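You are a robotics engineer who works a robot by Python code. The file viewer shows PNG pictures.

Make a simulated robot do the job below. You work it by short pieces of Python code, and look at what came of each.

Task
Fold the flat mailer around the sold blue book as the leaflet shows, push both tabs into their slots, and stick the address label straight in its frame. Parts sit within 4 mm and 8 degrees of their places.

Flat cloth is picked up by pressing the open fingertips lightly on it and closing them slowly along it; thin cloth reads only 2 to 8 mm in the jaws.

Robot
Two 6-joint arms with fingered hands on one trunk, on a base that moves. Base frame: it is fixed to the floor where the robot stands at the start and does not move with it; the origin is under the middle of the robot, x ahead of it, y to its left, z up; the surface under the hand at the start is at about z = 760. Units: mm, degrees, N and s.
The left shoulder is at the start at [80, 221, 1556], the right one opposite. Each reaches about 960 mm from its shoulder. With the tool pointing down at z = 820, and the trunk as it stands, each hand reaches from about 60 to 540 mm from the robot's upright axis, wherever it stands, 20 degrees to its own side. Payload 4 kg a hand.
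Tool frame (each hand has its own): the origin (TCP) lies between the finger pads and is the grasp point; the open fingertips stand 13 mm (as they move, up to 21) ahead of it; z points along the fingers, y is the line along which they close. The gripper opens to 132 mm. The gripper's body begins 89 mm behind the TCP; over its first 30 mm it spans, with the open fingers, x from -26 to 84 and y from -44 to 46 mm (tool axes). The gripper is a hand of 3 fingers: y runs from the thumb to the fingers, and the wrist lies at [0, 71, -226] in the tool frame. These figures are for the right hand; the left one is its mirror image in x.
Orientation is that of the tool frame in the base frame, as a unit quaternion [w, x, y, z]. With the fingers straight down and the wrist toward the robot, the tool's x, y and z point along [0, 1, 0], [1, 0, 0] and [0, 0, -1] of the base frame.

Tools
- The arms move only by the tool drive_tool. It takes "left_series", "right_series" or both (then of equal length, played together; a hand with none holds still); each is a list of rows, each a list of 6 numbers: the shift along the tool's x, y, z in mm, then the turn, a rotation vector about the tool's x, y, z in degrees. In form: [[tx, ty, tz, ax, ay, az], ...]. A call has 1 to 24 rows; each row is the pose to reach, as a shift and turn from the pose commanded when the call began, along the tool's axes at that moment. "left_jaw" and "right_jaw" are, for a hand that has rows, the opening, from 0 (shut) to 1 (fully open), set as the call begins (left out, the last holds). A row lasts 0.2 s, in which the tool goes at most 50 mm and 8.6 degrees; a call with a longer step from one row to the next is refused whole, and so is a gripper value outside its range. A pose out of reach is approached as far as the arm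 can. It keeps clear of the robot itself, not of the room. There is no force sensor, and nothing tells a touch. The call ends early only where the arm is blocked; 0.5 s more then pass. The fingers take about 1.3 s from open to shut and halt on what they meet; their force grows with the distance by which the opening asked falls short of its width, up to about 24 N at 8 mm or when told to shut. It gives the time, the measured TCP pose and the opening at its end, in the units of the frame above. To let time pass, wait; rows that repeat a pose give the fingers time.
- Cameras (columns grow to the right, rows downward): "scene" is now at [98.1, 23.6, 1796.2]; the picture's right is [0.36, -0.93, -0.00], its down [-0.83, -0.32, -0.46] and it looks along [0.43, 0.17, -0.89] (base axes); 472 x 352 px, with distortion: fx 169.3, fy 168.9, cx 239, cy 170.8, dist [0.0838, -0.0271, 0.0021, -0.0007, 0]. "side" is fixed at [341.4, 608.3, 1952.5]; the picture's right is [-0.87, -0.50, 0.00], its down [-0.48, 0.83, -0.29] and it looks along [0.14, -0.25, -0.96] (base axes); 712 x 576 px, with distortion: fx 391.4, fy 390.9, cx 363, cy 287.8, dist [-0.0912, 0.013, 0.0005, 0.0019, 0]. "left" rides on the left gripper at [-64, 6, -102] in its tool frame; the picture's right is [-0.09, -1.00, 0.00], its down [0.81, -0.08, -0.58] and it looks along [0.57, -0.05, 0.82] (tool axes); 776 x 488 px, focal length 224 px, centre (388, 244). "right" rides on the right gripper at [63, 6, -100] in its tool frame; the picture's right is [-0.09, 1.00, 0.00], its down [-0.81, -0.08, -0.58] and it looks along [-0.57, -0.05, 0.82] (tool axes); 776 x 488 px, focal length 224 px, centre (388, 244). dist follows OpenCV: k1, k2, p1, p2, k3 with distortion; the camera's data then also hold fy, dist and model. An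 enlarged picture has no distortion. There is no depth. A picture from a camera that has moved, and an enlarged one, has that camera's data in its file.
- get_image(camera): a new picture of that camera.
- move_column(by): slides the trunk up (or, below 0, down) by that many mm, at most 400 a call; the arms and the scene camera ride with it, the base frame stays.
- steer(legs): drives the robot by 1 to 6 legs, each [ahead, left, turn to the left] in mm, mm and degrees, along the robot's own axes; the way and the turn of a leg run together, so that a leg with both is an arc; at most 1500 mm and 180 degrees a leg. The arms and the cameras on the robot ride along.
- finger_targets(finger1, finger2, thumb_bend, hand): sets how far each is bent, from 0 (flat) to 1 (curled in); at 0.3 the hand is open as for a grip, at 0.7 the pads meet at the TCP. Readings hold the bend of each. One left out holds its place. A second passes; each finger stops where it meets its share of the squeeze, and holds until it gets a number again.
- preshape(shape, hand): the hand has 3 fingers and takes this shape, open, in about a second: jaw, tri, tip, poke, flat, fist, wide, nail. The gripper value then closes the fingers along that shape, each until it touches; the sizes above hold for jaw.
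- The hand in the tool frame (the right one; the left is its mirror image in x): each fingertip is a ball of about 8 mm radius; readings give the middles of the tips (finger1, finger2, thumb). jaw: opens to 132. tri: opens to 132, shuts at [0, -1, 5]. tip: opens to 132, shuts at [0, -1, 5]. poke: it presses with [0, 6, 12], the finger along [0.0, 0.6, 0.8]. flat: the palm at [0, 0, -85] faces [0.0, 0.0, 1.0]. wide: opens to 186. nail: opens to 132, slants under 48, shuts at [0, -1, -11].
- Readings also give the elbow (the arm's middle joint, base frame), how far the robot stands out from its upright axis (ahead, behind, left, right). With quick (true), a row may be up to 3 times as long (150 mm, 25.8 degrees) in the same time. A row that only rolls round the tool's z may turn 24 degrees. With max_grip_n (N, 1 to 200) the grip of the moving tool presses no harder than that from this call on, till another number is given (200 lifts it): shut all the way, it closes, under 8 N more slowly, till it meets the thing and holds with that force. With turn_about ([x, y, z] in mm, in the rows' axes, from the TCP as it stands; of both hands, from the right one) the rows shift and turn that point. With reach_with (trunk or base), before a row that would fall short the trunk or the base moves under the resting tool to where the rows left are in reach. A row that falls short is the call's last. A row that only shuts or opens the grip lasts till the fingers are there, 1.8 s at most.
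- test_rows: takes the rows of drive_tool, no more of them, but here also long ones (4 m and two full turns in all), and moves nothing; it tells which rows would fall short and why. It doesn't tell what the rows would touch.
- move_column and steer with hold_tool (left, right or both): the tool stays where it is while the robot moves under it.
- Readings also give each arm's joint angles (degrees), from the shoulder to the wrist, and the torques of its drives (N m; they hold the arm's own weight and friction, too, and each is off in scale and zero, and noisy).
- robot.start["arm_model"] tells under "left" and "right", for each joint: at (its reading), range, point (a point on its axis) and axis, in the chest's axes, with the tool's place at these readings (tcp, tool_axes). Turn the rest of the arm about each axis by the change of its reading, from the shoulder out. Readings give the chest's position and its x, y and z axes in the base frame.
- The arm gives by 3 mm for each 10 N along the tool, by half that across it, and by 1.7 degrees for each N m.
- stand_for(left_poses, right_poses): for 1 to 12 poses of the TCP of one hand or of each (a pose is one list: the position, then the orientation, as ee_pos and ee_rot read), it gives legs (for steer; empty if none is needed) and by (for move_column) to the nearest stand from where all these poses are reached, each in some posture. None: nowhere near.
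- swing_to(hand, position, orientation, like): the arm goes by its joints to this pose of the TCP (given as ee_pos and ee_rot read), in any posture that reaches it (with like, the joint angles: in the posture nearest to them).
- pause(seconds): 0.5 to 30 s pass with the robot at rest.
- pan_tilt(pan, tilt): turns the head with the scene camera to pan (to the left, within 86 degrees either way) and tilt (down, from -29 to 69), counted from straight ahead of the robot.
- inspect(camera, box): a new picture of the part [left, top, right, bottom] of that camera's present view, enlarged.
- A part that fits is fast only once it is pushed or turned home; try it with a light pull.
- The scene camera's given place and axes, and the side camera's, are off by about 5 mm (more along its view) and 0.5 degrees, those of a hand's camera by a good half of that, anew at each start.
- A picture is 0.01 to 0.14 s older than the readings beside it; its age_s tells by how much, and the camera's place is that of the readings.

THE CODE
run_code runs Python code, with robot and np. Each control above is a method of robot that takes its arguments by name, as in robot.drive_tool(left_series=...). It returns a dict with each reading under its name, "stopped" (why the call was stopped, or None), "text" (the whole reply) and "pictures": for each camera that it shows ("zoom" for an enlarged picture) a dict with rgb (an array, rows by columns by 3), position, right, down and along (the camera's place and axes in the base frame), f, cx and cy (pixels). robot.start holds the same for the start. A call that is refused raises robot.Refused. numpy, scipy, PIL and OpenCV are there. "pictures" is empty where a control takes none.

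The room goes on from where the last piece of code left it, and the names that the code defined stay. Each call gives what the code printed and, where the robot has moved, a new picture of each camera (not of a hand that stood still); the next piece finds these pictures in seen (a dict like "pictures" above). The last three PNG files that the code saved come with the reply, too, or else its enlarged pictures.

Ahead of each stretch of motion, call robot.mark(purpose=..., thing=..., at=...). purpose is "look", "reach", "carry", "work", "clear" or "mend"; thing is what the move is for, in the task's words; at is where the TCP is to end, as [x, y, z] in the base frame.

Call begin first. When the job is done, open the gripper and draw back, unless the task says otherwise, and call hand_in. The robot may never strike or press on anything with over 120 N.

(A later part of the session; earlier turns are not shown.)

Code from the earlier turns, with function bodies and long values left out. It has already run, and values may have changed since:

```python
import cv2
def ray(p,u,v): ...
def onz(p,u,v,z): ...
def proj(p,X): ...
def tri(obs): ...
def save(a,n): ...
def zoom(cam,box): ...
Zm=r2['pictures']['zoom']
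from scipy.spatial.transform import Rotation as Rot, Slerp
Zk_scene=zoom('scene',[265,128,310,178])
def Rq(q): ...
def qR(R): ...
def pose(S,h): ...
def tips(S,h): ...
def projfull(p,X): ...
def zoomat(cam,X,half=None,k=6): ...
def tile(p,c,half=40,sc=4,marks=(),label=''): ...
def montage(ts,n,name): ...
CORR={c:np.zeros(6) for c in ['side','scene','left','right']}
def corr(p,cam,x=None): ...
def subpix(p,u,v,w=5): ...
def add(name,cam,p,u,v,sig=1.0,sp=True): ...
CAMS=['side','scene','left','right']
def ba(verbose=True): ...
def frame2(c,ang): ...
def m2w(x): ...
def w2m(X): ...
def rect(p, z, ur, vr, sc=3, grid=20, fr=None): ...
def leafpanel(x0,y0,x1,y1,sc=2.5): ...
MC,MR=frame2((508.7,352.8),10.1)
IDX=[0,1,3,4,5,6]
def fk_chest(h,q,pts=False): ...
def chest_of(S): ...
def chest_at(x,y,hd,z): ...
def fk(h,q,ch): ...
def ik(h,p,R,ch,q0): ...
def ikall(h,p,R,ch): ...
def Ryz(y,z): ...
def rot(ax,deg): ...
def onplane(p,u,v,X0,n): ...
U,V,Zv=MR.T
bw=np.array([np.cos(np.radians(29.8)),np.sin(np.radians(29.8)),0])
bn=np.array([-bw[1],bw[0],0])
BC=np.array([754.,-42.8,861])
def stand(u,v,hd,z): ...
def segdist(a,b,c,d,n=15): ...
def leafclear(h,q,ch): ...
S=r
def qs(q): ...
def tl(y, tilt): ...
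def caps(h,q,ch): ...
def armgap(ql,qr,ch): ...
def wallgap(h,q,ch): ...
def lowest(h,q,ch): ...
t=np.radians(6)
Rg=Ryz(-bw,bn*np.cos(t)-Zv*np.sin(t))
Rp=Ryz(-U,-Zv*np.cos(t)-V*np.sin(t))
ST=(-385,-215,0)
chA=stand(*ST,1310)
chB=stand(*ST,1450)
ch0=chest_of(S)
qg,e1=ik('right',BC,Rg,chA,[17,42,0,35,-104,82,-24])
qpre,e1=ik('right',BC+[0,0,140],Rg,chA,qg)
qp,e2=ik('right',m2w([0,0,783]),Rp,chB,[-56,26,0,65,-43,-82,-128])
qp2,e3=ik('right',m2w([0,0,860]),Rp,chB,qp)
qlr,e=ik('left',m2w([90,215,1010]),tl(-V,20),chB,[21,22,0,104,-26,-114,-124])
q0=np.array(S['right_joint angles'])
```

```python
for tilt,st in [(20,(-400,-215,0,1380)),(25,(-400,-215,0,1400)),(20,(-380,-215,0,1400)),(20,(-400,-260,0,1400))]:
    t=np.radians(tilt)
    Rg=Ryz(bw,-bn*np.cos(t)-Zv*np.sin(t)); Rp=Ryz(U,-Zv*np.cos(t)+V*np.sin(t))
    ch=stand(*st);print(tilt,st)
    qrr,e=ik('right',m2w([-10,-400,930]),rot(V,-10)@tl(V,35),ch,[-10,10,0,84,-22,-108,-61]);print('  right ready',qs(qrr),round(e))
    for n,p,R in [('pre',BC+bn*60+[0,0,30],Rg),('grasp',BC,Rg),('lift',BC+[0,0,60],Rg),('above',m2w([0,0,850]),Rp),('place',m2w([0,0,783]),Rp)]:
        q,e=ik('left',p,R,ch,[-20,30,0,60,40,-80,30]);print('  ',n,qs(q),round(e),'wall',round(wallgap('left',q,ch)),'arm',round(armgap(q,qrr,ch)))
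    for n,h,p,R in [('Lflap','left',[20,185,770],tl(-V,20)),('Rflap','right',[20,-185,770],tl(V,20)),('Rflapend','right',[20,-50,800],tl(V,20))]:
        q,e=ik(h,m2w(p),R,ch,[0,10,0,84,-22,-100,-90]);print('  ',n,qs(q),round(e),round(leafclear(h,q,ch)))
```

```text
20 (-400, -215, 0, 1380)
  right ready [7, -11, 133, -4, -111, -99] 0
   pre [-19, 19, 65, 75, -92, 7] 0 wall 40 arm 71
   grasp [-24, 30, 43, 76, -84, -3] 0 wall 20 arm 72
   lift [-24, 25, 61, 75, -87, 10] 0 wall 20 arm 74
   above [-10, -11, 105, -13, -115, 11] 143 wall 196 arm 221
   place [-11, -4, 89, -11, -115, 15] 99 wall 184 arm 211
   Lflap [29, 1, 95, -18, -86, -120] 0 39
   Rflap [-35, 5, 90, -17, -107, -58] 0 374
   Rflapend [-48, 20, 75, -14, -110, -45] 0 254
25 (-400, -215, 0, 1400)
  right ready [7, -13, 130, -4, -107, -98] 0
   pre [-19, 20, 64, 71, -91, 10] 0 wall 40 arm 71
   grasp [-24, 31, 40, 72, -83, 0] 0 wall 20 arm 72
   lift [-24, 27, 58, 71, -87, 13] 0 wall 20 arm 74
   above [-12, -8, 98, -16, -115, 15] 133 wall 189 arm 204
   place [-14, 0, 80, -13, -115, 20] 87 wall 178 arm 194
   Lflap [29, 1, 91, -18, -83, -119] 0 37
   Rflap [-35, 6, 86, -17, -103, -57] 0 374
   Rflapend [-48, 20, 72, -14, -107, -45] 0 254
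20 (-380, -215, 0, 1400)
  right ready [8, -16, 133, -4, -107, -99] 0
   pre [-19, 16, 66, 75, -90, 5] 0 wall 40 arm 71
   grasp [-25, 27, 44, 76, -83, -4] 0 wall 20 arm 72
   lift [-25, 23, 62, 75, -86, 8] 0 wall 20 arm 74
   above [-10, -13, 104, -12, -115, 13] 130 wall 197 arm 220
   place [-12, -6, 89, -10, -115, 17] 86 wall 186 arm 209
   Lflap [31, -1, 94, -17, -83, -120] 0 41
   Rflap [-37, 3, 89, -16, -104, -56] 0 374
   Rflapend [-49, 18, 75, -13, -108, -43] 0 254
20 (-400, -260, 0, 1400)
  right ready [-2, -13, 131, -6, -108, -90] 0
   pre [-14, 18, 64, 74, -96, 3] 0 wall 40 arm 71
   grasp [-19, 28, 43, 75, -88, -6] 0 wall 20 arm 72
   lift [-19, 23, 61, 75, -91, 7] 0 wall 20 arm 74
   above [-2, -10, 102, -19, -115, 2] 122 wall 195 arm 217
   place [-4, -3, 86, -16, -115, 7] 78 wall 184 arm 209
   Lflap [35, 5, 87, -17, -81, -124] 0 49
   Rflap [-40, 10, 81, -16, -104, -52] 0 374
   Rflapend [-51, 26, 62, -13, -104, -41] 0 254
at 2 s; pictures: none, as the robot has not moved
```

```python
CMD={}
def sync(*hs):
    for h in (hs or ['left','right']): CMD[h]=pose(S,h)
sync()
def angd(Ra,Rb): return np.degrees(np.linalg.norm(Rot.from_matrix(Ra.T@Rb).as_rotvec()))
def dense(start,wps,n=40):
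    out=[start]
    for p,R in wps:
        p0,R0=out[-1];rv=Rot.from_matrix(R0.T@R).as_rotvec()
        for s in np.linspace(0,1,n+1)[1:]: out.append((p0+(np.asarray(p,float)-p0)*s,R0@Rot.from_rotvec(rv*s).as_matrix()))
    return out
def path(start,wps,v=40,w=7.5,n=None,ease=True,smooth=0):
    D=dense(start,wps)
    if smooth:
        from scipy.ndimage import gaussian_filter1d
        Pp=np.array([d[0] for d in D]);k=4*smooth
        ext=np.vstack([2*Pp[0]-Pp[k:0:-1],Pp,2*Pp[-1]-Pp[-2:-k-2:-1]])
        Pp=gaussian_filter1d(ext,smooth,axis=0)[k:-k];D=[(a,d[1]) for a,d in zip(Pp,D)]
    c=np.r_[0,np.cumsum([max(np.linalg.norm(b[0]-a[0])/v,angd(a[1],b[1])/w,1e-6) for a,b in zip(D,D[1:])])]
    if n is None: n=max(1,int(np.ceil(c[-1]-1e-3)))+(1 if ease and c[-1]>1.2 else 0)
    wt=np.ones(n)
    if ease and n>2: wt[0]=wt[-1]=0.5
    out=[]
    for s in np.cumsum(wt)/wt.sum()*c[-1]:
        i=min(np.searchsorted(c,s),len(c)-1);i=max(i,1);f=np.clip((s-c[i-1])/(c[i]-c[i-1]),0,1)
        a,b=D[i-1],D[i]
        out.append((a[0]+(b[0]-a[0])*f,a[1]@Rot.from_rotvec(Rot.from_matrix(a[1].T@b[1]).as_rotvec()*f).as_matrix()))
    return out
def torows(h,ps):
    p0,R0=CMD[h]
    return [[float(x) for x in np.r_[R0.T@(p-p0),np.degrees(Rot.from_matrix(R0.T@R).as_rotvec())]] for p,R in ps]
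def show(S,hs=('left','right')):
    for h in hs:
        p,R=pose(S,h)
        print(h,'m',w2m(p),'err',(p-CMD[h][0])@MR,'ang %.1f'%angd(R,CMD[h][1]),'w',S[h+'_grip_width'],'q',qs(S[h+'_joint angles']),'tips',S[h+'_fingertips'])
    print('t',S['time_s'],'stopped',S['stopped'],'chest',S['chest position'],'base',S['robot x, y, heading'])
def mk(left,right):
    n=max(len(left or []),len(right or []));kw={}
    for h,ps in [('left',left),('right',right)]:
        if ps: kw[h+'_series']=torows(h,list(ps)+[ps[-1]]*(n-len(ps)))
    return kw
def test(left=None,right=None): print(robot.test_rows(**mk(left,right))['text'])
def go(left=None,right=None,quiet=False,**kw):
    global S
    S=robot.drive_tool(**mk(left,right),**kw)
    for h,ps in [('left',left),('right',right)]:
        if ps: CMD[h]=ps[-1]
    if not quiet or S['stopped']: show(S,[h for h,ps in [('left',left),('right',right)] if ps])
    if S['stopped']: print(S['text'][:600])
    return S
def simq(h,ps,ch=None,q=None):
    ch=ch or chest_of(S);q=np.array(S[h+'_joint angles']) if q is None else q;out=[]
    for p,R in ps:
        q,e=ik(h,p,R,ch,q);out.append((q,e))
    return out
def relpose(pR,chfrom,chto):
    T=chto[1]@chfrom[1].T;return chto[0]+T@(pR[0]-chfrom[0]),T@pR[1]
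t=np.radians(20)
Rg=Ryz(bw,-bn*np.cos(t)-Zv*np.sin(t)); Rp=Ryz(U,-Zv*np.cos(t)+V*np.sin(t))
ST=(-410,-215,0);chA=stand(*ST,1370);chB=stand(*ST,1520);ch0=chest_of(S)
for n,h,p,R,ch in [('grasp','left',BC,Rg,chA),('above','left',m2w([0,0,860]),Rp,chB),('place','left',m2w([0,0,783]),Rp,chB),('Lflap','left',m2w([20,185,770]),tl(-V,20),chB),('Rflap','right',m2w([20,-185,770]),tl(V,20),chB),('Rflapend','right',m2w([20,-50,800]),tl(V,20),chB)]:
    q,e=ik(h,p,R,ch,[-20,30,0,60,0,-80,0]);print(n,qs(q),round(e),round(leafclear(h,q,ch)))
Lpre=(BC+bn*70+[0,0,25],Rg);Rrd=(m2w([-10,-385,920]),tl(V,25))
L1=relpose(Lpre,chA,ch0);R1=relpose(Rrd,chA,ch0)
pl=path(CMD['left'],[L1]);pr=path(CMD['right'],[R1]);n=max(len(pl),len(pr));pl=path(CMD['left'],[L1],n=n);pr=path(CMD['right'],[R1],n=n)
for (ql,el),(qr,er) in zip(simq('left',pl),simq('right',pr)): print(qs(ql),round(el),qs(qr),round(er),'gap',round(armgap(ql,qr,ch0)),'wall',round(wallgap('left',ql,ch0)),'low',round(lowest('left',ql,ch0)),round(lowest('right',qr,ch0)))
test(pl,pr)
```

```text
grasp [-23, 31, 43, 76, -85, -2] 0 228
above [-11, 6, 71, -9, -115, 18] 50 183
place [-12, 11, 56, -8, -111, 19] 0 185
Lflap [28, 8, 63, -20, -62, -110] 0 41
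Rflap [-34, 13, 56, -16, -81, -51] 0 374
Rflapend [-47, 30, 35, -14, -80, -39] 0 254
[0, 37, 55, 3, -105, 0] 0 [-4, 54, 21, 1, -115, 1] 5 gap 228 wall 13 low 974 991
[-1, 35, 59, 9, -107, 2] 0 [-4, 54, 21, -2, -115, -7] 27 gap 210 wall 29 low 979 988
[-2, 33, 62, 15, -109, 3] 0 [-5, 53, 21, -5, -115, -14] 48 gap 195 wall 46 low 984 985
[-2, 32, 65, 21, -110, 5] 0 [-5, 51, 24, -8, -115, -22] 70 gap 182 wall 63 low 990 981
[-3, 30, 67, 27, -111, 7] 0 [-4, 30, 60, -11, -115, -33] 88 gap 190 wall 80 low 996 947
[-4, 28, 68, 33, -110, 9] 0 [-4, 18, 81, -14, -115, -42] 90 gap 145 wall 97 low 1003 950
[-5, 27, 70, 39, -110, 10] 0 [-3, 12, 91, -16, -115, -51] 86 gap 105 wall 114 low 1009 959
[-6, 25, 70, 44, -108, 12] 0 [-3, 8, 99, -17, -115, -58] 80 gap 68 wall 131 low 1016 970
[-8, 24, 71, 50, -106, 12] 0 [-3, 4, 105, -18, -115, -66] 73 gap 35 wall 148 low 1023 982
[-10, 22, 71, 56, -104, 12] 0 [-3, 1, 111, -18, -115, -73] 64 gap 14 wall 166 low 1030 994
[-11, 21, 70, 61, -101, 12] 0 [-3, -2, 116, -18, -115, -80] 55 gap 16 wall 183 low 1038 1006
[-14, 20, 69, 66, -98, 11] 0 [-3, -4, 121, -17, -115, -86] 46 gap 33 wall 201 low 1045 1018
[-16, 20, 67, 72, -95, 9] 0 [-2, -6, 125, -16, -115, -93] 37 gap 55 wall 219 low 1045 1029
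[-17, 19, 65, 75, -93, 7] 0 [-2, -7, 127, -16, -115, -96] 33 gap 66 wall 228 low 1044 1035
right hand would fall short: row 1, 2, 3, 4, 5, 6, 7, 8, 9, 10, 11, 12, 13, 14 (row 1: joint 5 at its end (1 is at the shoulder); short by 10.0 mm and 3.0 degrees; no clear posture reaches the last pose from here; it does with the base 141.0 mm ahead and 141.0 to the left; it does with the tool turned by [11.0, -10.0, -4.0] degrees about the base axes; with reach_with the robot looks for a place from which the rows are in reach)
left fingertips at the last pose, as now bent (base frame): [[629.0, -135.0, 1082.0], [626.0, -127.0, 1059.0], [487.0, -181.0, 1071.0]]
right fingertips at the last pose, as now bent (base frame): [[384.0, -84.0, 1160.0], [408.0, -84.0, 1160.0], [396.0, -267.0, 1076.0]]
at 2 s; pictures: scene, side
```

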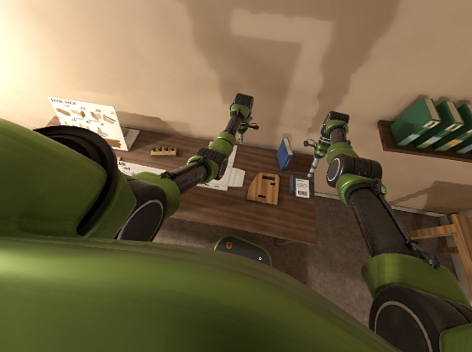

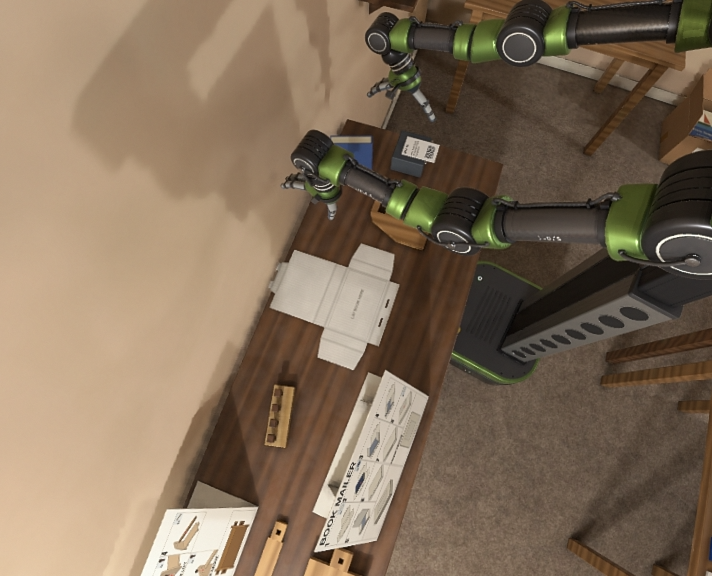

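```python
def jposes(h,qts,ch=None,m=12):
    ch=ch or chest_of(S);q0=np.array(S[h+'_joint angles'],float)
    p0,R0,_=fk(h,q0,ch);dp=CMD[h][0]-p0;dR=R0.T@CMD[h][1];out=[]
    for qt in qts:
        for s in np.linspace(0,1,m+1)[1:]:
            p,R,_=fk(h,q0+(np.array(qt,float)-q0)*s,ch);out.append((p+dp,R@dR))
        q0=np.array(qt,float)
    return out
Rrd=(m2w([-20,-400,920]),rot(V,-12)@tl(V,25))
qrr,e=ik('right',*Rrd,chA,[0,-10,0,120,-10,-105,-90]);print(qs(qrr),e)
q0=np.array(S['right_joint angles']);qmid=(q0+qrr)/2;qmid[5]=-100;qmid[0]+=6
wr=jposes('right',[qmid,qrr])
pr=path(CMD['right'],wr);n=len(pr);pl=path(CMD['left'],[L1],n=n);print(n)
for (ql,el),(qr,er),a in zip(simq('left',pl),simq('right',pr),pr): print(qs(ql),round(el),qs(qr),round(er),'gap',round(armgap(ql,qr,ch0)),'wall',round(wallgap('right',qr,ch0)),'low',round(lowest('right',qr,ch0)),w2m(a[0]))
test(pl,pr)
```

```text
[-1, -13, 135, -16, -110, -95] 6.2354458484781925e-12
16
[0, 37, 55, 2, -104, 0] 0 [-3, 58, 12, 2, -107, 1] 2 gap 233 wall 128 low 988 [  60.8 -550.6 1009.7]
[-1, 36, 58, 7, -107, 1] 0 [-2, 51, 25, 1, -109, -6] 0 gap 227 wall 118 low 974 [  69.7 -556.6  999.6]
[-1, 34, 61, 13, -108, 3] 0 [-1, 45, 35, 0, -108, -12] 0 gap 223 wall 114 low 960 [  75.3 -562.5  992.9]
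[-2, 32, 64, 18, -110, 4] 0 [0, 40, 44, -2, -107, -18] 0 gap 220 wall 114 low 950 [  77.  -568.3  989.8]
[-3, 31, 66, 23, -110, 6] 0 [1, 36, 52, -3, -105, -25] 0 gap 218 wall 120 low 943 [  75.3 -573.9  989.7]
[-3, 30, 67, 28, -111, 7] 0 [1, 31, 60, -4, -103, -32] 0 gap 217 wall 130 low 941 [  69.5 -579.1  992.9]
[-4, 28, 69, 33, -110, 9] 0 [2, 26, 68, -5, -101, -38] 0 gap 200 wall 145 low 942 [  60.1 -583.9  998.8]
[-5, 27, 70, 39, -110, 10] 0 [3, 22, 76, -7, -99, -45] 0 gap 177 wall 164 low 947 [  47.2 -588.3 1007.3]
[-6, 25, 70, 44, -108, 11] 0 [3, 17, 85, -8, -101, -52] 0 gap 141 wall 198 low 955 [  19.5 -573.8 1014.8]
[-7, 24, 71, 49, -107, 12] 0 [2, 12, 93, -10, -102, -59] 0 gap 96 wall 236 low 965 [ -12.2 -559.4 1024.3]
[-9, 23, 71, 53, -105, 12] 0 [2, 7, 101, -11, -104, -66] 0 gap 50 wall 277 low 978 [ -46.8 -546.2 1035.7]
[-10, 22, 70, 58, -102, 12] 0 [1, 3, 109, -12, -105, -73] 0 gap 14 wall 320 low 993 [ -82.1 -535.  1048.5]
[-12, 21, 70, 63, -100, 11] 0 [0, -2, 116, -13, -107, -79] 0 gap 4 wall 362 low 1009 [-117.5 -525.7 1062.4]
[-14, 20, 68, 67, -97, 10] 0 [0, -6, 124, -15, -108, -86] 0 gap 26 wall 404 low 1026 [-152.9 -517.9 1077.4]
[-16, 20, 67, 72, -95, 8] 0 [-1, -10, 131, -16, -109, -92] 0 gap 59 wall 446 low 1044 [-188.1 -511.7 1093.3]
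[-17, 19, 65, 75, -93, 7] 0 [-1, -12, 134, -16, -110, -95] 0 gap 76 wall 467 low 1054 [-205.7 -509.  1101.7]
every row is in reach
left fingertips at the last pose, as now bent (base frame): [[629.0, -135.0, 1082.0], [626.0, -127.0, 1059.0], [487.0, -181.0, 1071.0]]
right fingertips at the last pose, as now bent (base frame): [[369.0, -99.0, 1153.0], [392.0, -99.0, 1158.0], [398.0, -283.0, 1073.0]]
at 2 s; pictures: scene, side
```

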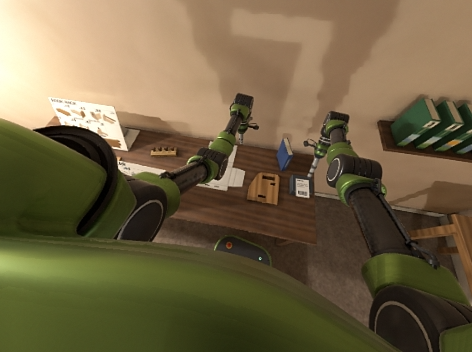

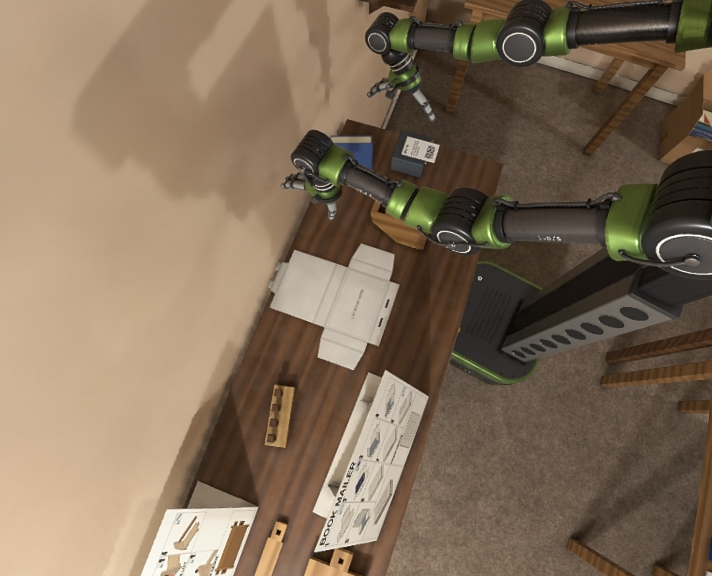

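```python
robot.mark(purpose="reach",thing="blue book",at=BC.tolist())
S=robot.preshape(shape='wide',hand='left')
S=robot.preshape(shape='nail',hand='right')
pl=[CMD['left']]*4+path(CMD['left'],[L1],n=15)
pr2=pr+[pr[-1]]*3
g=min(armgap(ql,qr,ch0) for (ql,el),(qr,er) in zip(simq('left',pl),simq('right',pr2)));print('gap',g)
assert g>30
go(pl,pr2,left_jaw=160/186,right_jaw=44/132)
```

```text
gap 76.0956638303929
left m [ -41.  -505.5 1073.5] err [-1.1 -1.1  2.8] ang 0.4 w 160.4 q [-18, 18, 68, 74, -93, 9] tips [[-11.9, 87.8, -4.1], [12.4, 88.3, -3.7], [0.2, -88.5, -4.1]]
right m [-209.5 -510.  1104.1] err [-3.8 -1.   2.4] ang 0.4 w 43.1 q [-1, -13, 136, -17, -110, -94] tips [[11.8, 28.7, -10.7], [-12.5, 29.5, -11.3], [0.9, -31.0, -11.8]]
t 8.7 stopped None chest [3.0, -0.7, 1555.6] base [1.3, 0.9, 0.1]
at 9 s; pictures: scene, right, left, side
```

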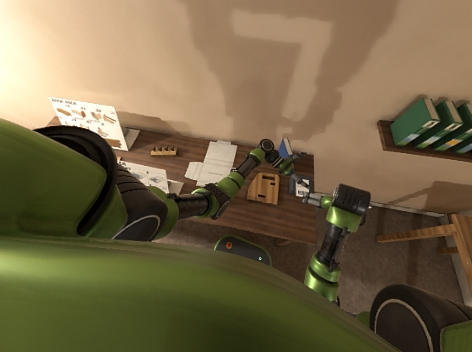

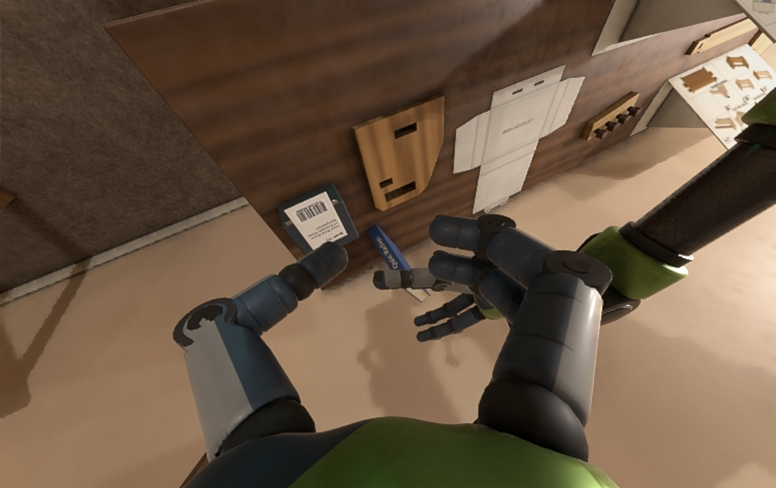

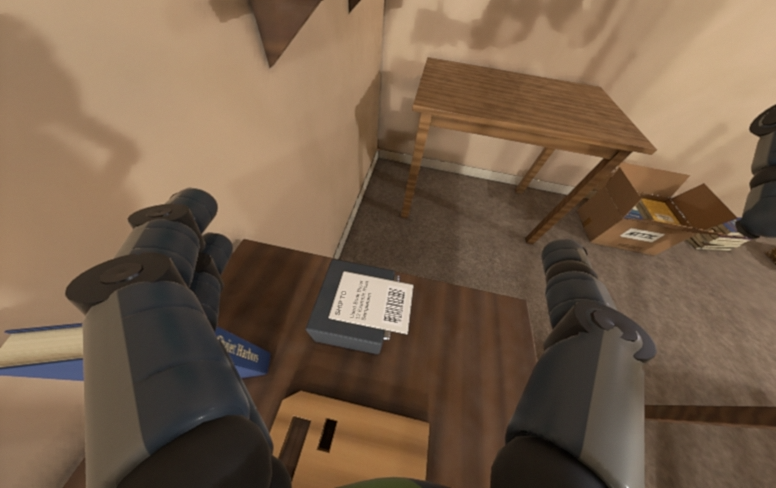

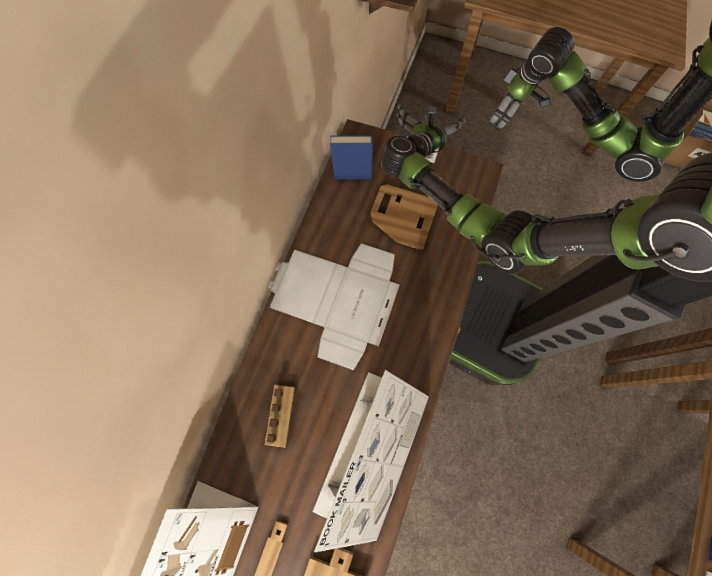

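```python
A1=zoom('right',[230,190,560,340])
A2=zoomat('side',pose(S,'right')[0]-pose(S,'right')[1][:,2]*30,k=8)
A3=zoomat('side',BC,k=8)
```

```text
at 9 s; pictures: 098_zoom.png, 100_zoom.png, 102_zoom.png
```

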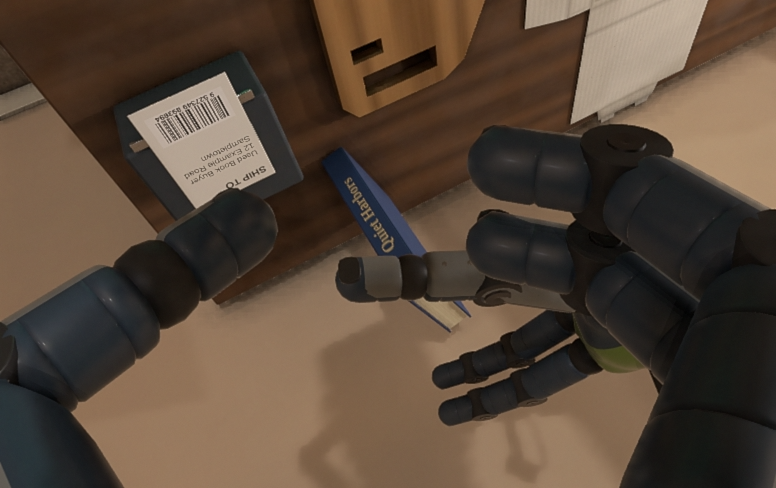

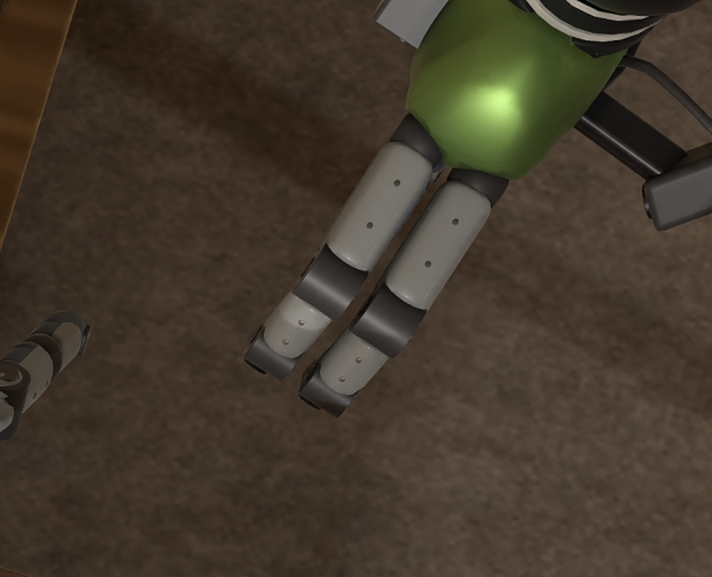

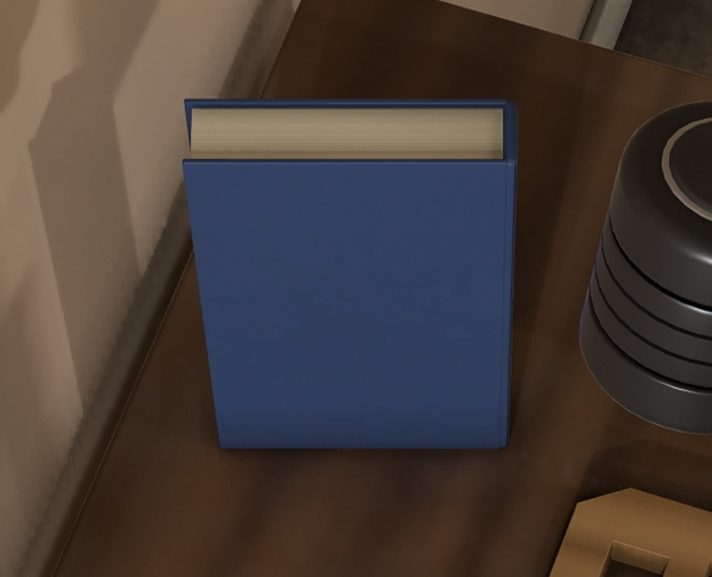

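```python
B1=zoom('left',[290,245,440,365])
B2=zoom('right',[430,55,610,225])
B3=zoom('left',[700,90,776,250])
B4=zoomat('scene',pose(S,'right')[0]-pose(S,'right')[1][:,2]*30,k=8)
B5=zoom('left',[0,300,110,390])
save(np.hstack([B1['rgb'],B2['rgb']]),'a.png');save(np.hstack([B3['rgb'],B5['rgb']]),'b.png');save(cv2.resize(B4['rgb'],None,fx=2,fy=2,interpolation=cv2.INTER_CUBIC),'c.png')
```

```text
at 9 s; pictures: a.png, b.png, c.png
```

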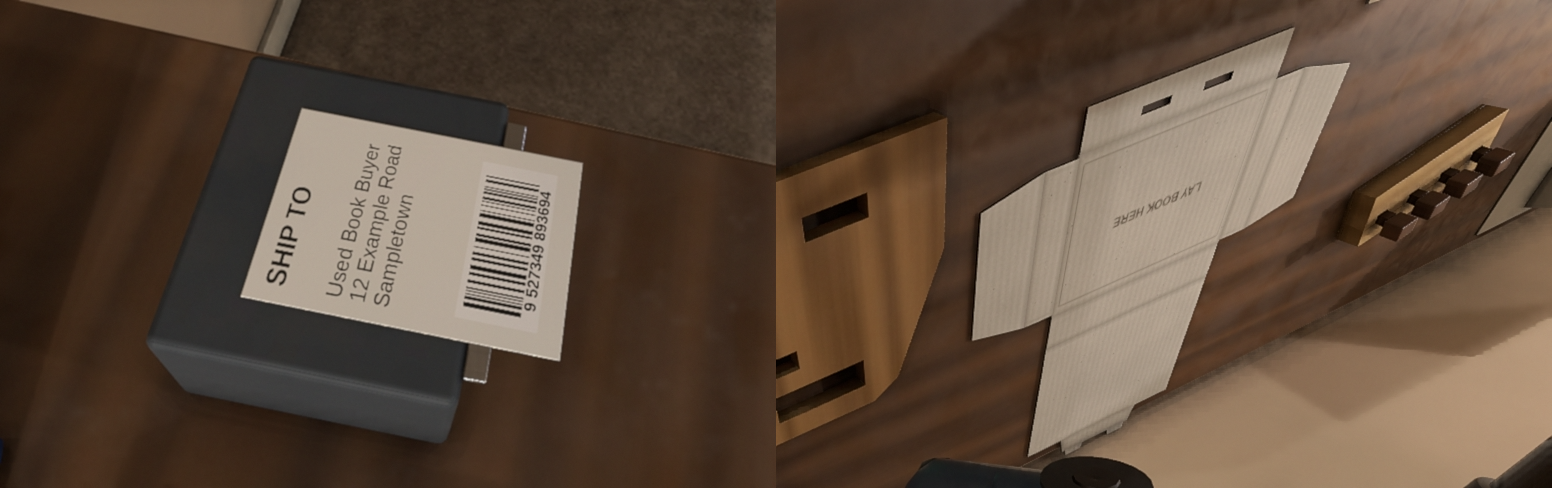

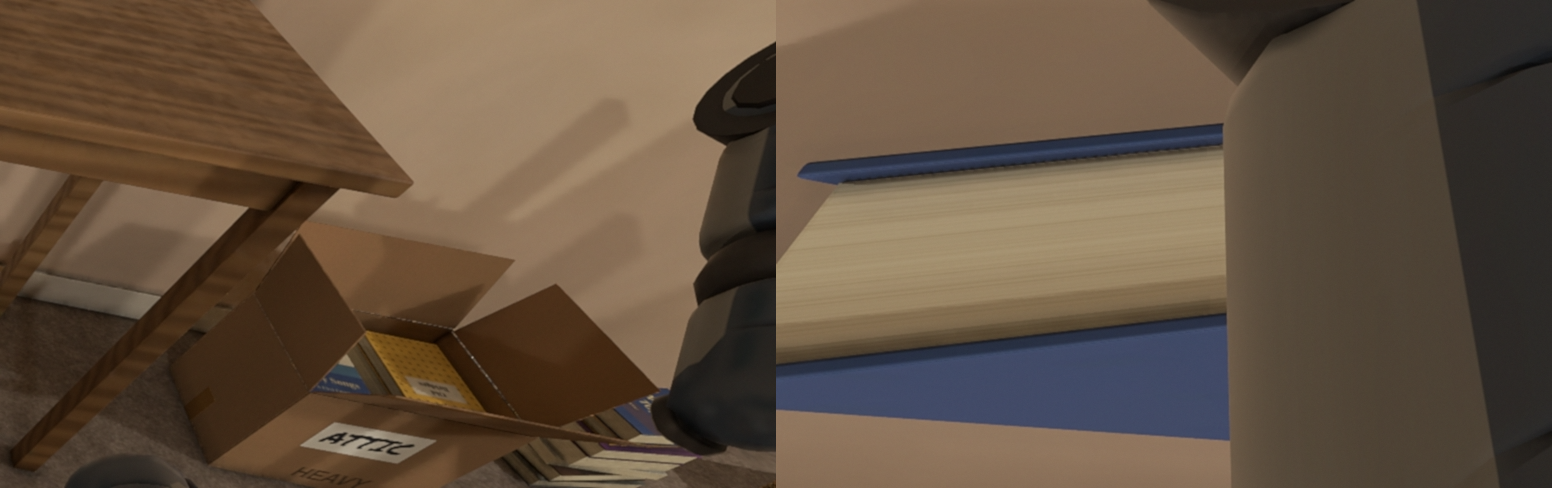

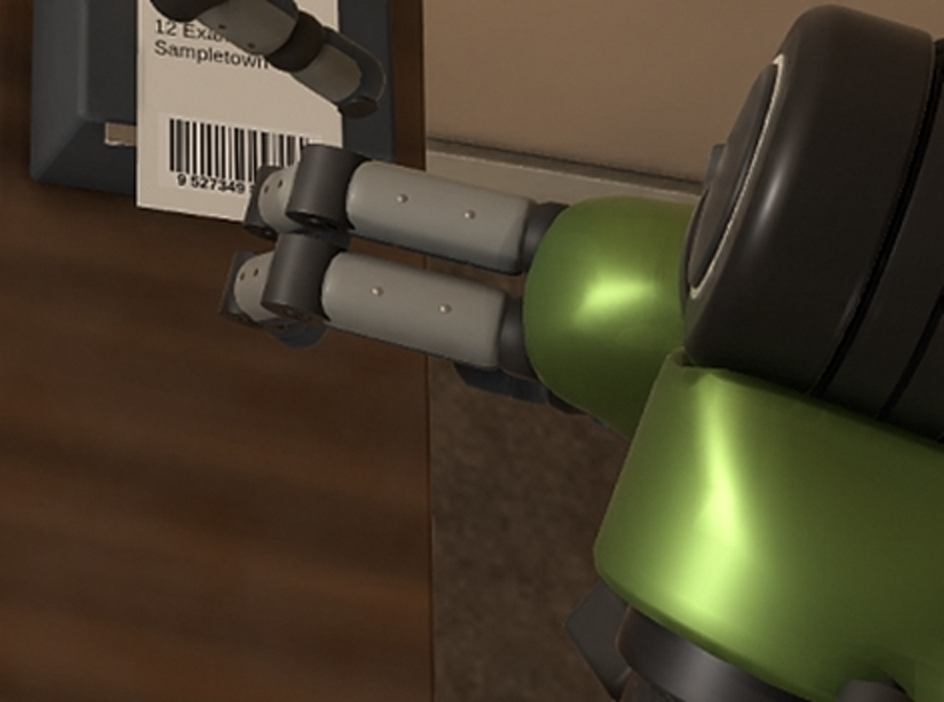

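```python
for n,a in [('lfarL',(241,297)),('lfarR',(301,108)),('lnearL',(560,360)),('lnearR',(583,162))]: add(n,'left',B1,*a,1.5)
for n,a in [('frR',(1088,107)),('frL',(1295,28)),('fR2',(981,213)),('fR1',(973,340)),('lidR',(1029,456)),('lidL',(1167,389)),('bFL',(1217,239)),('fL2',(1349,63))]: add(n,'right',B2,a[0]-776,a[1],1.5)
add('bFL','side',Zm,318,373,.7);add('fL2','side',Zm,429,536,.7)
add('kTFL','side',A3,183,160,1.5,False);add('kTFL','scene',Zk_scene,206,70,1.5,False)
add('kBFL','side',A3,220,448,1.5,False);add('kBFL','scene',Zk_scene,161,192,1.5,False)
add('kBSL','side',A3,508,447,2,False);add('kTFR','left',B5,798-776,172,5,False)
ZPRI={'tabc':(760,1.),'kBSL':(760.5,1),'kBFL':(760.5,1),'kBSR':(760.5,1)}
P=ba(False)
for k in CAMS: print(k,np.round(CORR[k],2).tolist())
for k in ['kBSL','kBSR','kBFL','kTSL','kTSR','kTFL','kTFR']: print(k,P[k])
for k in ['bFR','bNR','bNL','bFL','fR1','fR2','fL2','frR','frL','lidR','lidL','lfarL','lfarR','lnearL','lnearR']: print(k,w2m(P[k]))
```

```text
side [-0.67, -2.32, -0.21, -0.22, -0.06, 0.25]
scene [2.7, -0.88, -7.75, -0.43, 0.01, 0.14]
left [-1.35, -0.63, 6.14, 0.42, 0.08, 0.1]
right [-3.11, -3.71, -10.31, 0.08, 0.39, 0.08]
kBSL [691.3 -63.1 760.3]
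kBSR [706.1 -86.6 760.5]
kBFL [803.3   1.3 760.4]
kTSL [691.  -61.2 962.1]
kTSR [705.5 -86.6 959. ]
kTFL [803.7   0.7 960.2]
kTFR [817.8 -23.9 959.1]
bFR [  71.  -104.8  763.2]
bNR [ -70.5 -104.2  763.9]
bNL [-68.8 105.  762.9]
bFL [ 71.5 104.9 762.7]
fR1 [  58.6 -197.7  763.4]
fR2 [ -56.8 -197.6  762.8]
fL2 [-56.3 197.4 764. ]
frR [-104.9 -104.1  762.9]
frL [-104.4  103.9  763.9]
lidR [ 258.7 -104.6  763. ]
lidL [259.  103.2 763.3]
lfarL [  29.8 -520.9  836. ]
lfarR [  32.1 -596.6  836.7]
lnearL [ -83.8 -524.1  836.8]
lnearR [ -81.6 -600.   836.8]
at 9 s; pictures: none, as the robot has not moved
```

```python
BC=np.array([754.6,-42.9,860.]);a=np.radians(29.7);bw=np.array([np.cos(a),np.sin(a),0]);bn=np.array([-bw[1],bw[0],0])
Rg=Ryz(bw,-bn*np.cos(t)-Zv*np.sin(t))
robot.mark(purpose="reach",thing="blue book",at=BC.tolist())
S=robot.steer(legs=[[146,55,10]]);sync();show(S)
print('left rel book',(pose(S,'left')[0]-BC)@np.array([bw,bn,Zv]).T,angd(pose(S,'left')[1],Rg))
```

```text
left m [ 145.  -371.9 1074.2] err [0. 0. 0.] ang 0.0 w 160.4 q [-18, 18, 68, 74, -93, 9] tips [[-11.9, 87.8, -4.1], [12.4, 88.3, -3.7], [0.2, -88.5, -4.1]]
right m [ -20.8 -404.7 1104.9] err [0. 0. 0.] ang 0.0 w 43.1 q [-1, -13, 136, -17, -110, -94] tips [[11.8, 28.7, -10.7], [-12.5, 29.5, -11.3], [0.9, -31.0, -11.8]]
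t 11.1 stopped None chest [143.7, 67.9, 1556.2] base [142.2, 68.2, 9.7]
left rel book [ -5.7  66.6 214.2] 0.26920667765243705
at 11 s; pictures: scene, right, left, side
```

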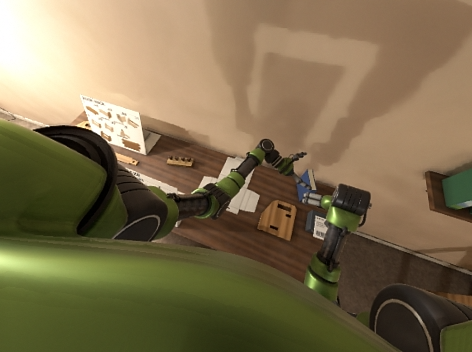

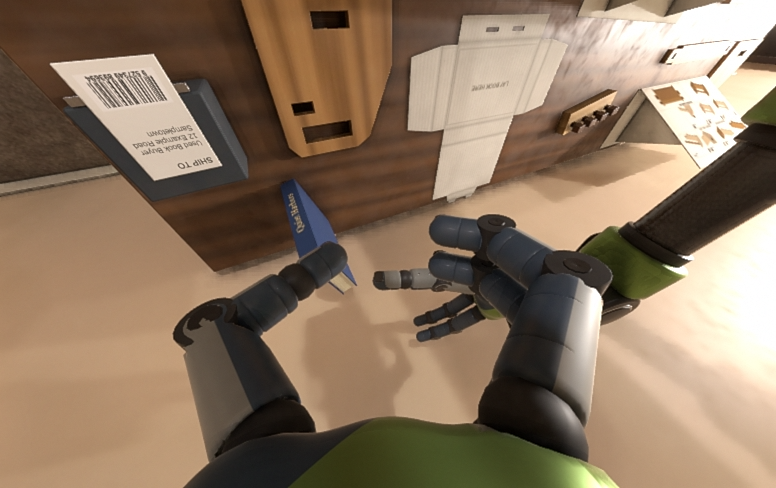

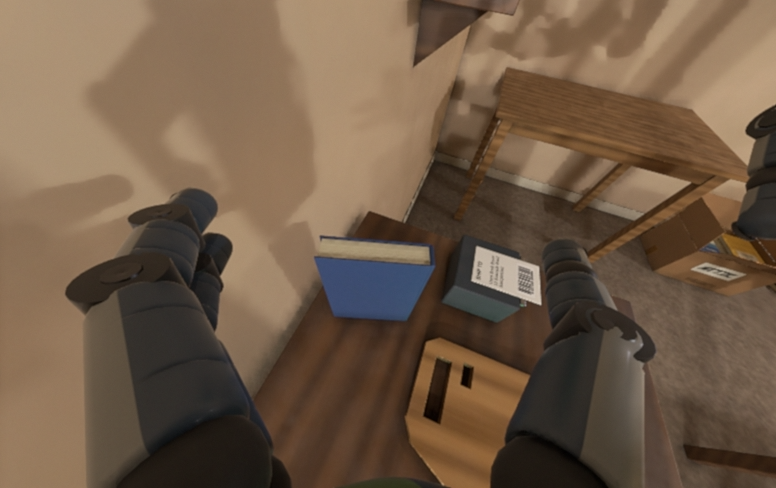

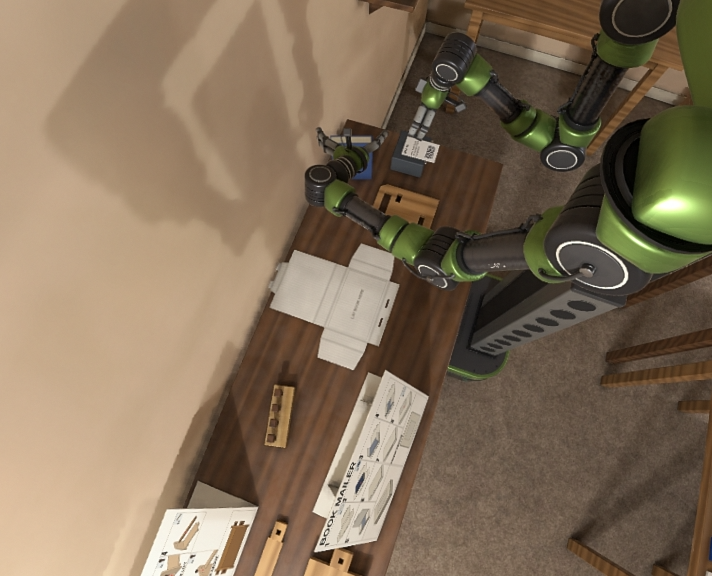

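```python
def check(cam,names,name='m.png',k=4,half=25,n=6,sc=5):
    ts=[];out={}
    for nm in names:
        X=P[nm] if isinstance(nm,str) else nm
        z=zoomat(cam,X,k=k);c=proj(corr(z,cam),X)-0.5
        out[str(nm)]=(z,c)
        ts.append(tile(z,c,half,sc,[tuple(c)],f'{cam} {nm if isinstance(nm,str) else ""}'))
    return ts,out
t1,o1=check('left',['kTFL','kTFR','kBFL','kBSL','kTSL','lfarL'])
t2,o2=check('right',['lfarL','lfarR','lnearL','lnearR','fR1','fR2','frR','lidR','lidL','bFL','frL','kTFL'])
montage(t1+t2,6,'m.png')
```

```text
at 11 s; pictures: m.png
```

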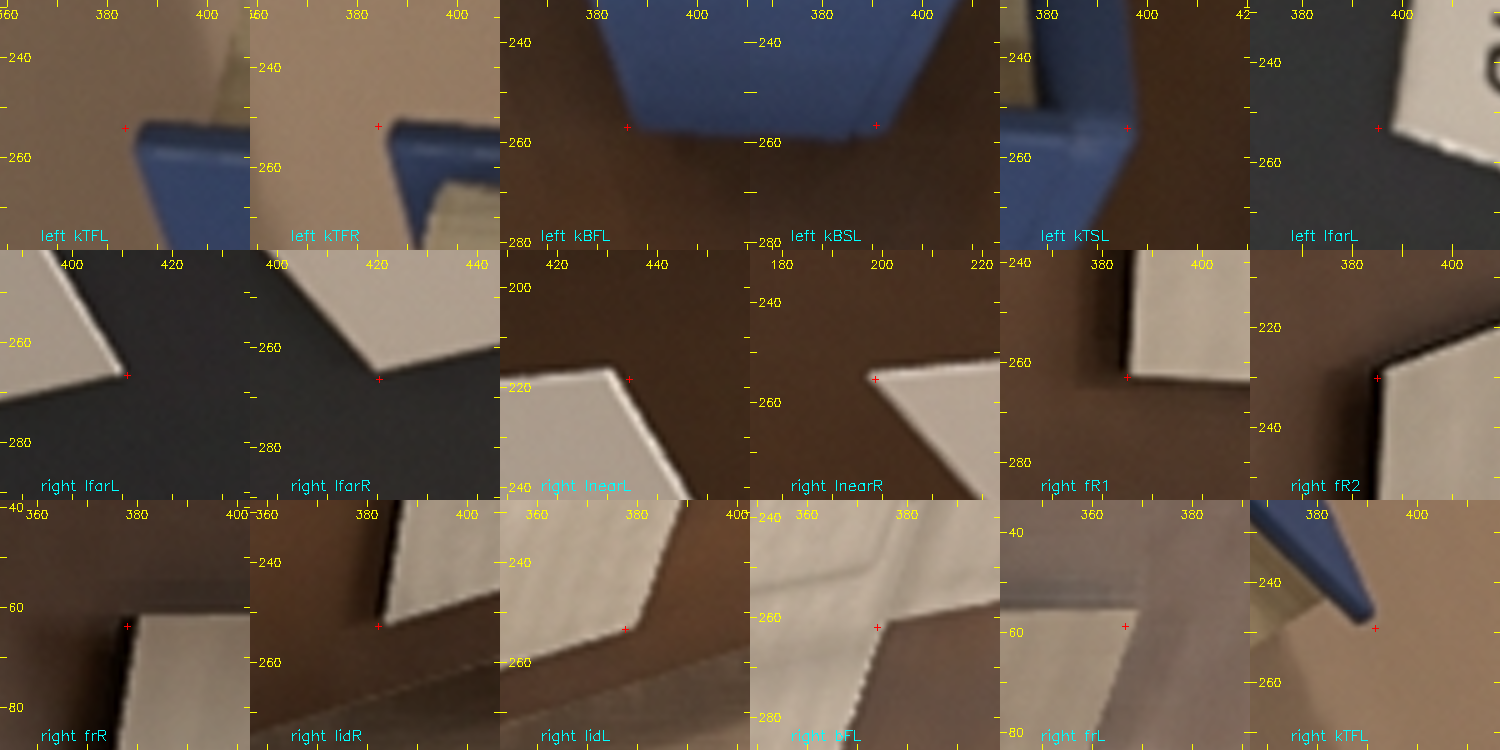

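```python
for n,uv in [('lfarL',(410,266)),('lfarR',(420,265)),('lnearL',(431,216)),('lnearR',(196.5,253.7)),('fR1',(385,263)),('fR2',(386,229)),('frR',(380,61.5)),('lidR',(383.5,253)),('lidL',(380,253)),('bFL',(375.5,261)),('frL',(369,55.5))]: add(n,'right',o2[n][0],*uv,1.5)
add('lfarL','left',o1['lfarL'][0],398,253.7,1.5)
add('kTFL','left',o1['kTFL'][0],385,256,2,False);add('kBFL','left',o1['kBFL'][0],388,257.5,2,False)
P=ba(False)
for k in CAMS: print(k,np.round(CORR[k],2).tolist())
print([w2m(P[k]) for k in ['bFR','bNR','bNL','bFL']],[P[k] for k in ['kBSL','kBSR','kBFL','kTSL','kTSR','kTFL','kTFR']])
S=robot.move_column(by=-186);sync();show(S)
print('left rel book',(pose(S,'left')[0]-BC)@np.array([bw,bn,Zv]).T,angd(pose(S,'left')[1],Rg))
```

```text
side [-1.3, -2.37, 0.39, -0.2, -0.03, 0.25]
scene [2.74, -1.23, -7.4, -0.45, 0.02, 0.14]
left [-1.53, -0.75, 6.14, 0.44, 0.12, 0.1]
right [-3.13, -4.02, -10.14, -0.0, 0.38, 0.03]
[array([  71. , -105.1,  763.4]), array([ -70.5, -104.5,  764.1]), array([-68.8, 104.5, 763.2]), array([ 71.3, 104.5, 763.3])] [array([691.1, -63.4, 760.4]), array([705.9, -86.9, 760.5]), array([802.9,   0.9, 760.4]), array([690.9, -61.3, 962.2]), array([705.3, -86.7, 959.2]), array([803.3,   0.6, 960.3]), array([817.7, -24.1, 959.1])]
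left m [ 145.3 -370.6  888.4] err [0. 0. 0.] ang 0.0 w 160.4 q [-18, 18, 68, 74, -93, 8] tips [[-11.9, 87.8, -4.1], [12.4, 88.3, -3.7], [0.2, -88.5, -4.1]]
right m [ -19.2 -403.6  918.9] err [0. 0. 0.] ang 0.0 w 43.1 q [-1, -13, 135, -16, -110, -94] tips [[11.8, 28.7, -10.7], [-12.5, 29.5, -11.3], [0.9, -31.0, -11.8]]
t 14.1 stopped None chest [144.1, 68.1, 1372.8] base [142.2, 68.2, 9.7]
left rel book [-5.  67.7 28.4] 0.32796712571648684
at 14 s; pictures: scene, right, left, side
```

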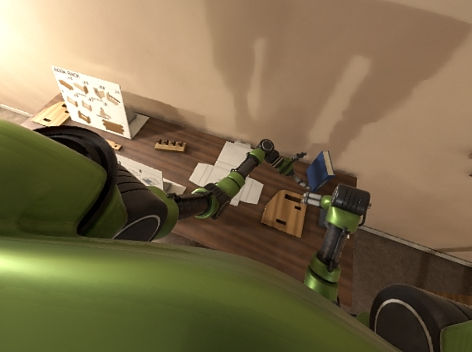

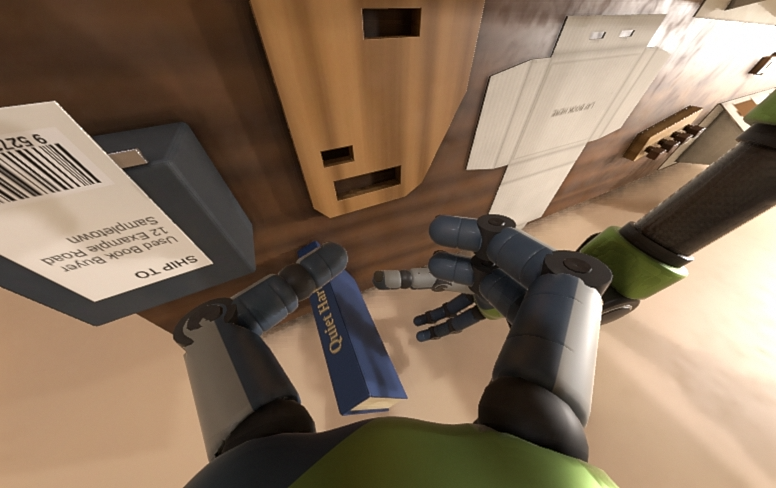

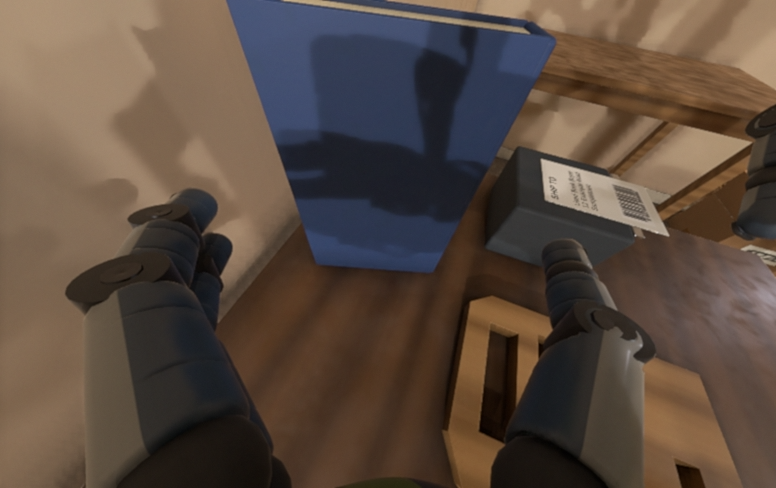

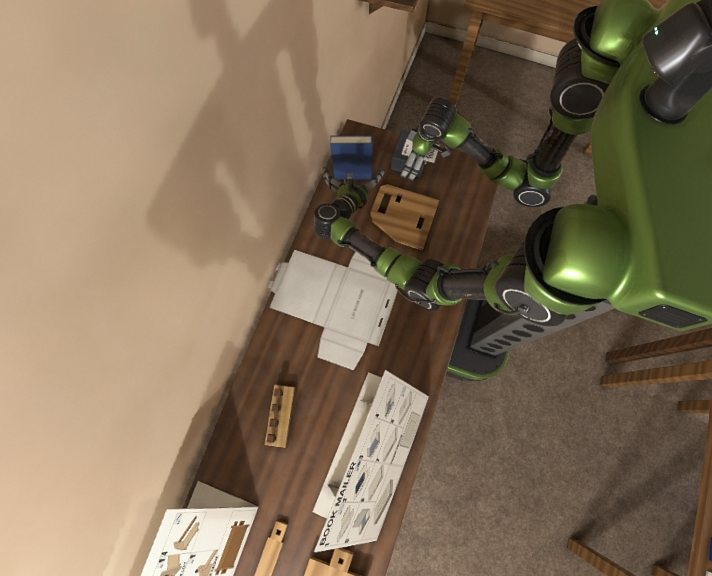

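```python
BC=np.array([754.3,-43.0,860.])
pg=BC+1.5*bn-4*Rg[:,2]
robot.mark(purpose="reach",thing="blue book",at=pg.tolist())
pl=path(CMD['left'],[(pg,Rg)],v=22)
go(pl,None)
print('tips rel book',(tips(S,'left')-BC)@np.array([bw,bn,Zv]).T)
```

```text
left m [ 168.6 -427.6  860.3] err [-2.   0.2 -1.1] ang 0.2 w 160.4 q [-23, 29, 47, 75, -86, -1] tips [[-11.9, 87.8, -4.1], [12.4, 88.3, -3.7], [0.2, -88.5, -4.1]]
t 15.5 stopped None chest [145.9, 67.9, 1373.5] base [142.2, 68.2, 9.7]
tips rel book [[ 86.    5.7  13.1]
 [ 86.5  13.6  -9.9]
 [-90.3  10.2   1.3]]
at 16 s; pictures: scene, left, side
```

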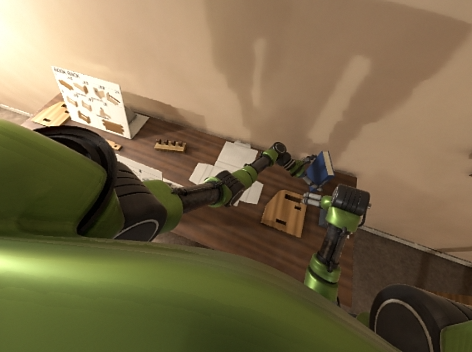

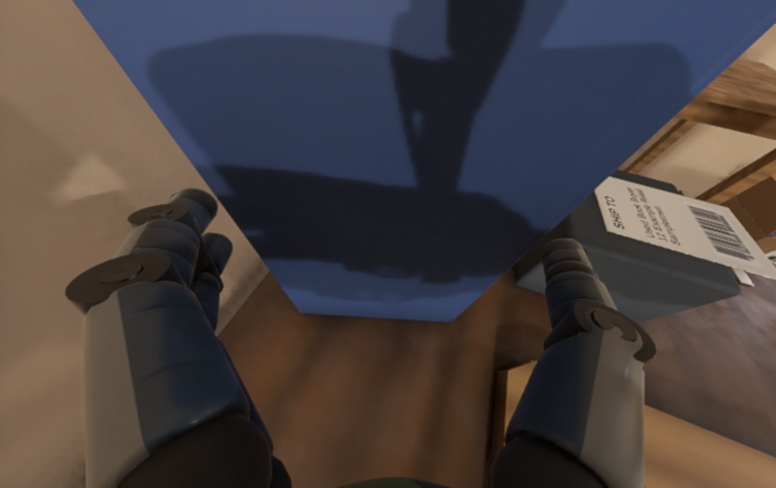

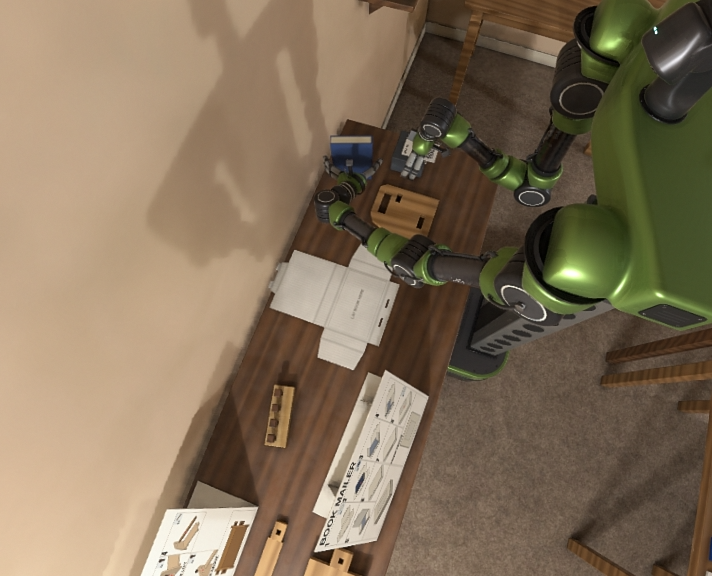

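```python
go([(CMD['left'][0]+2*bw-1.5*bn,CMD['left'][1])]*5,None,left_jaw=0.55)
print('tips rel book',(tips(S,'left')-BC)@np.array([bw,bn,Zv]).T)
```

```text
left m [ 171.5 -430.1  859.8] err [-1.5 -1.6 -1.6] ang 0.4 w 125.0 q [-23, 29, 46, 75, -85, -1] tips [[-11.1, 73.4, 4.0], [12.0, 72.5, 4.8], [0.2, -71.6, 4.5]]
t 16.9 stopped None chest [145.5, 67.8, 1373.6] base [142.2, 68.2, 9.7]
tips rel book [[ 73.4  -5.1   9.2]
 [ 72.6   2.1 -12.8]
 [-71.5  -1.2  -2.3]]
at 17 s; pictures: scene, left, side
```

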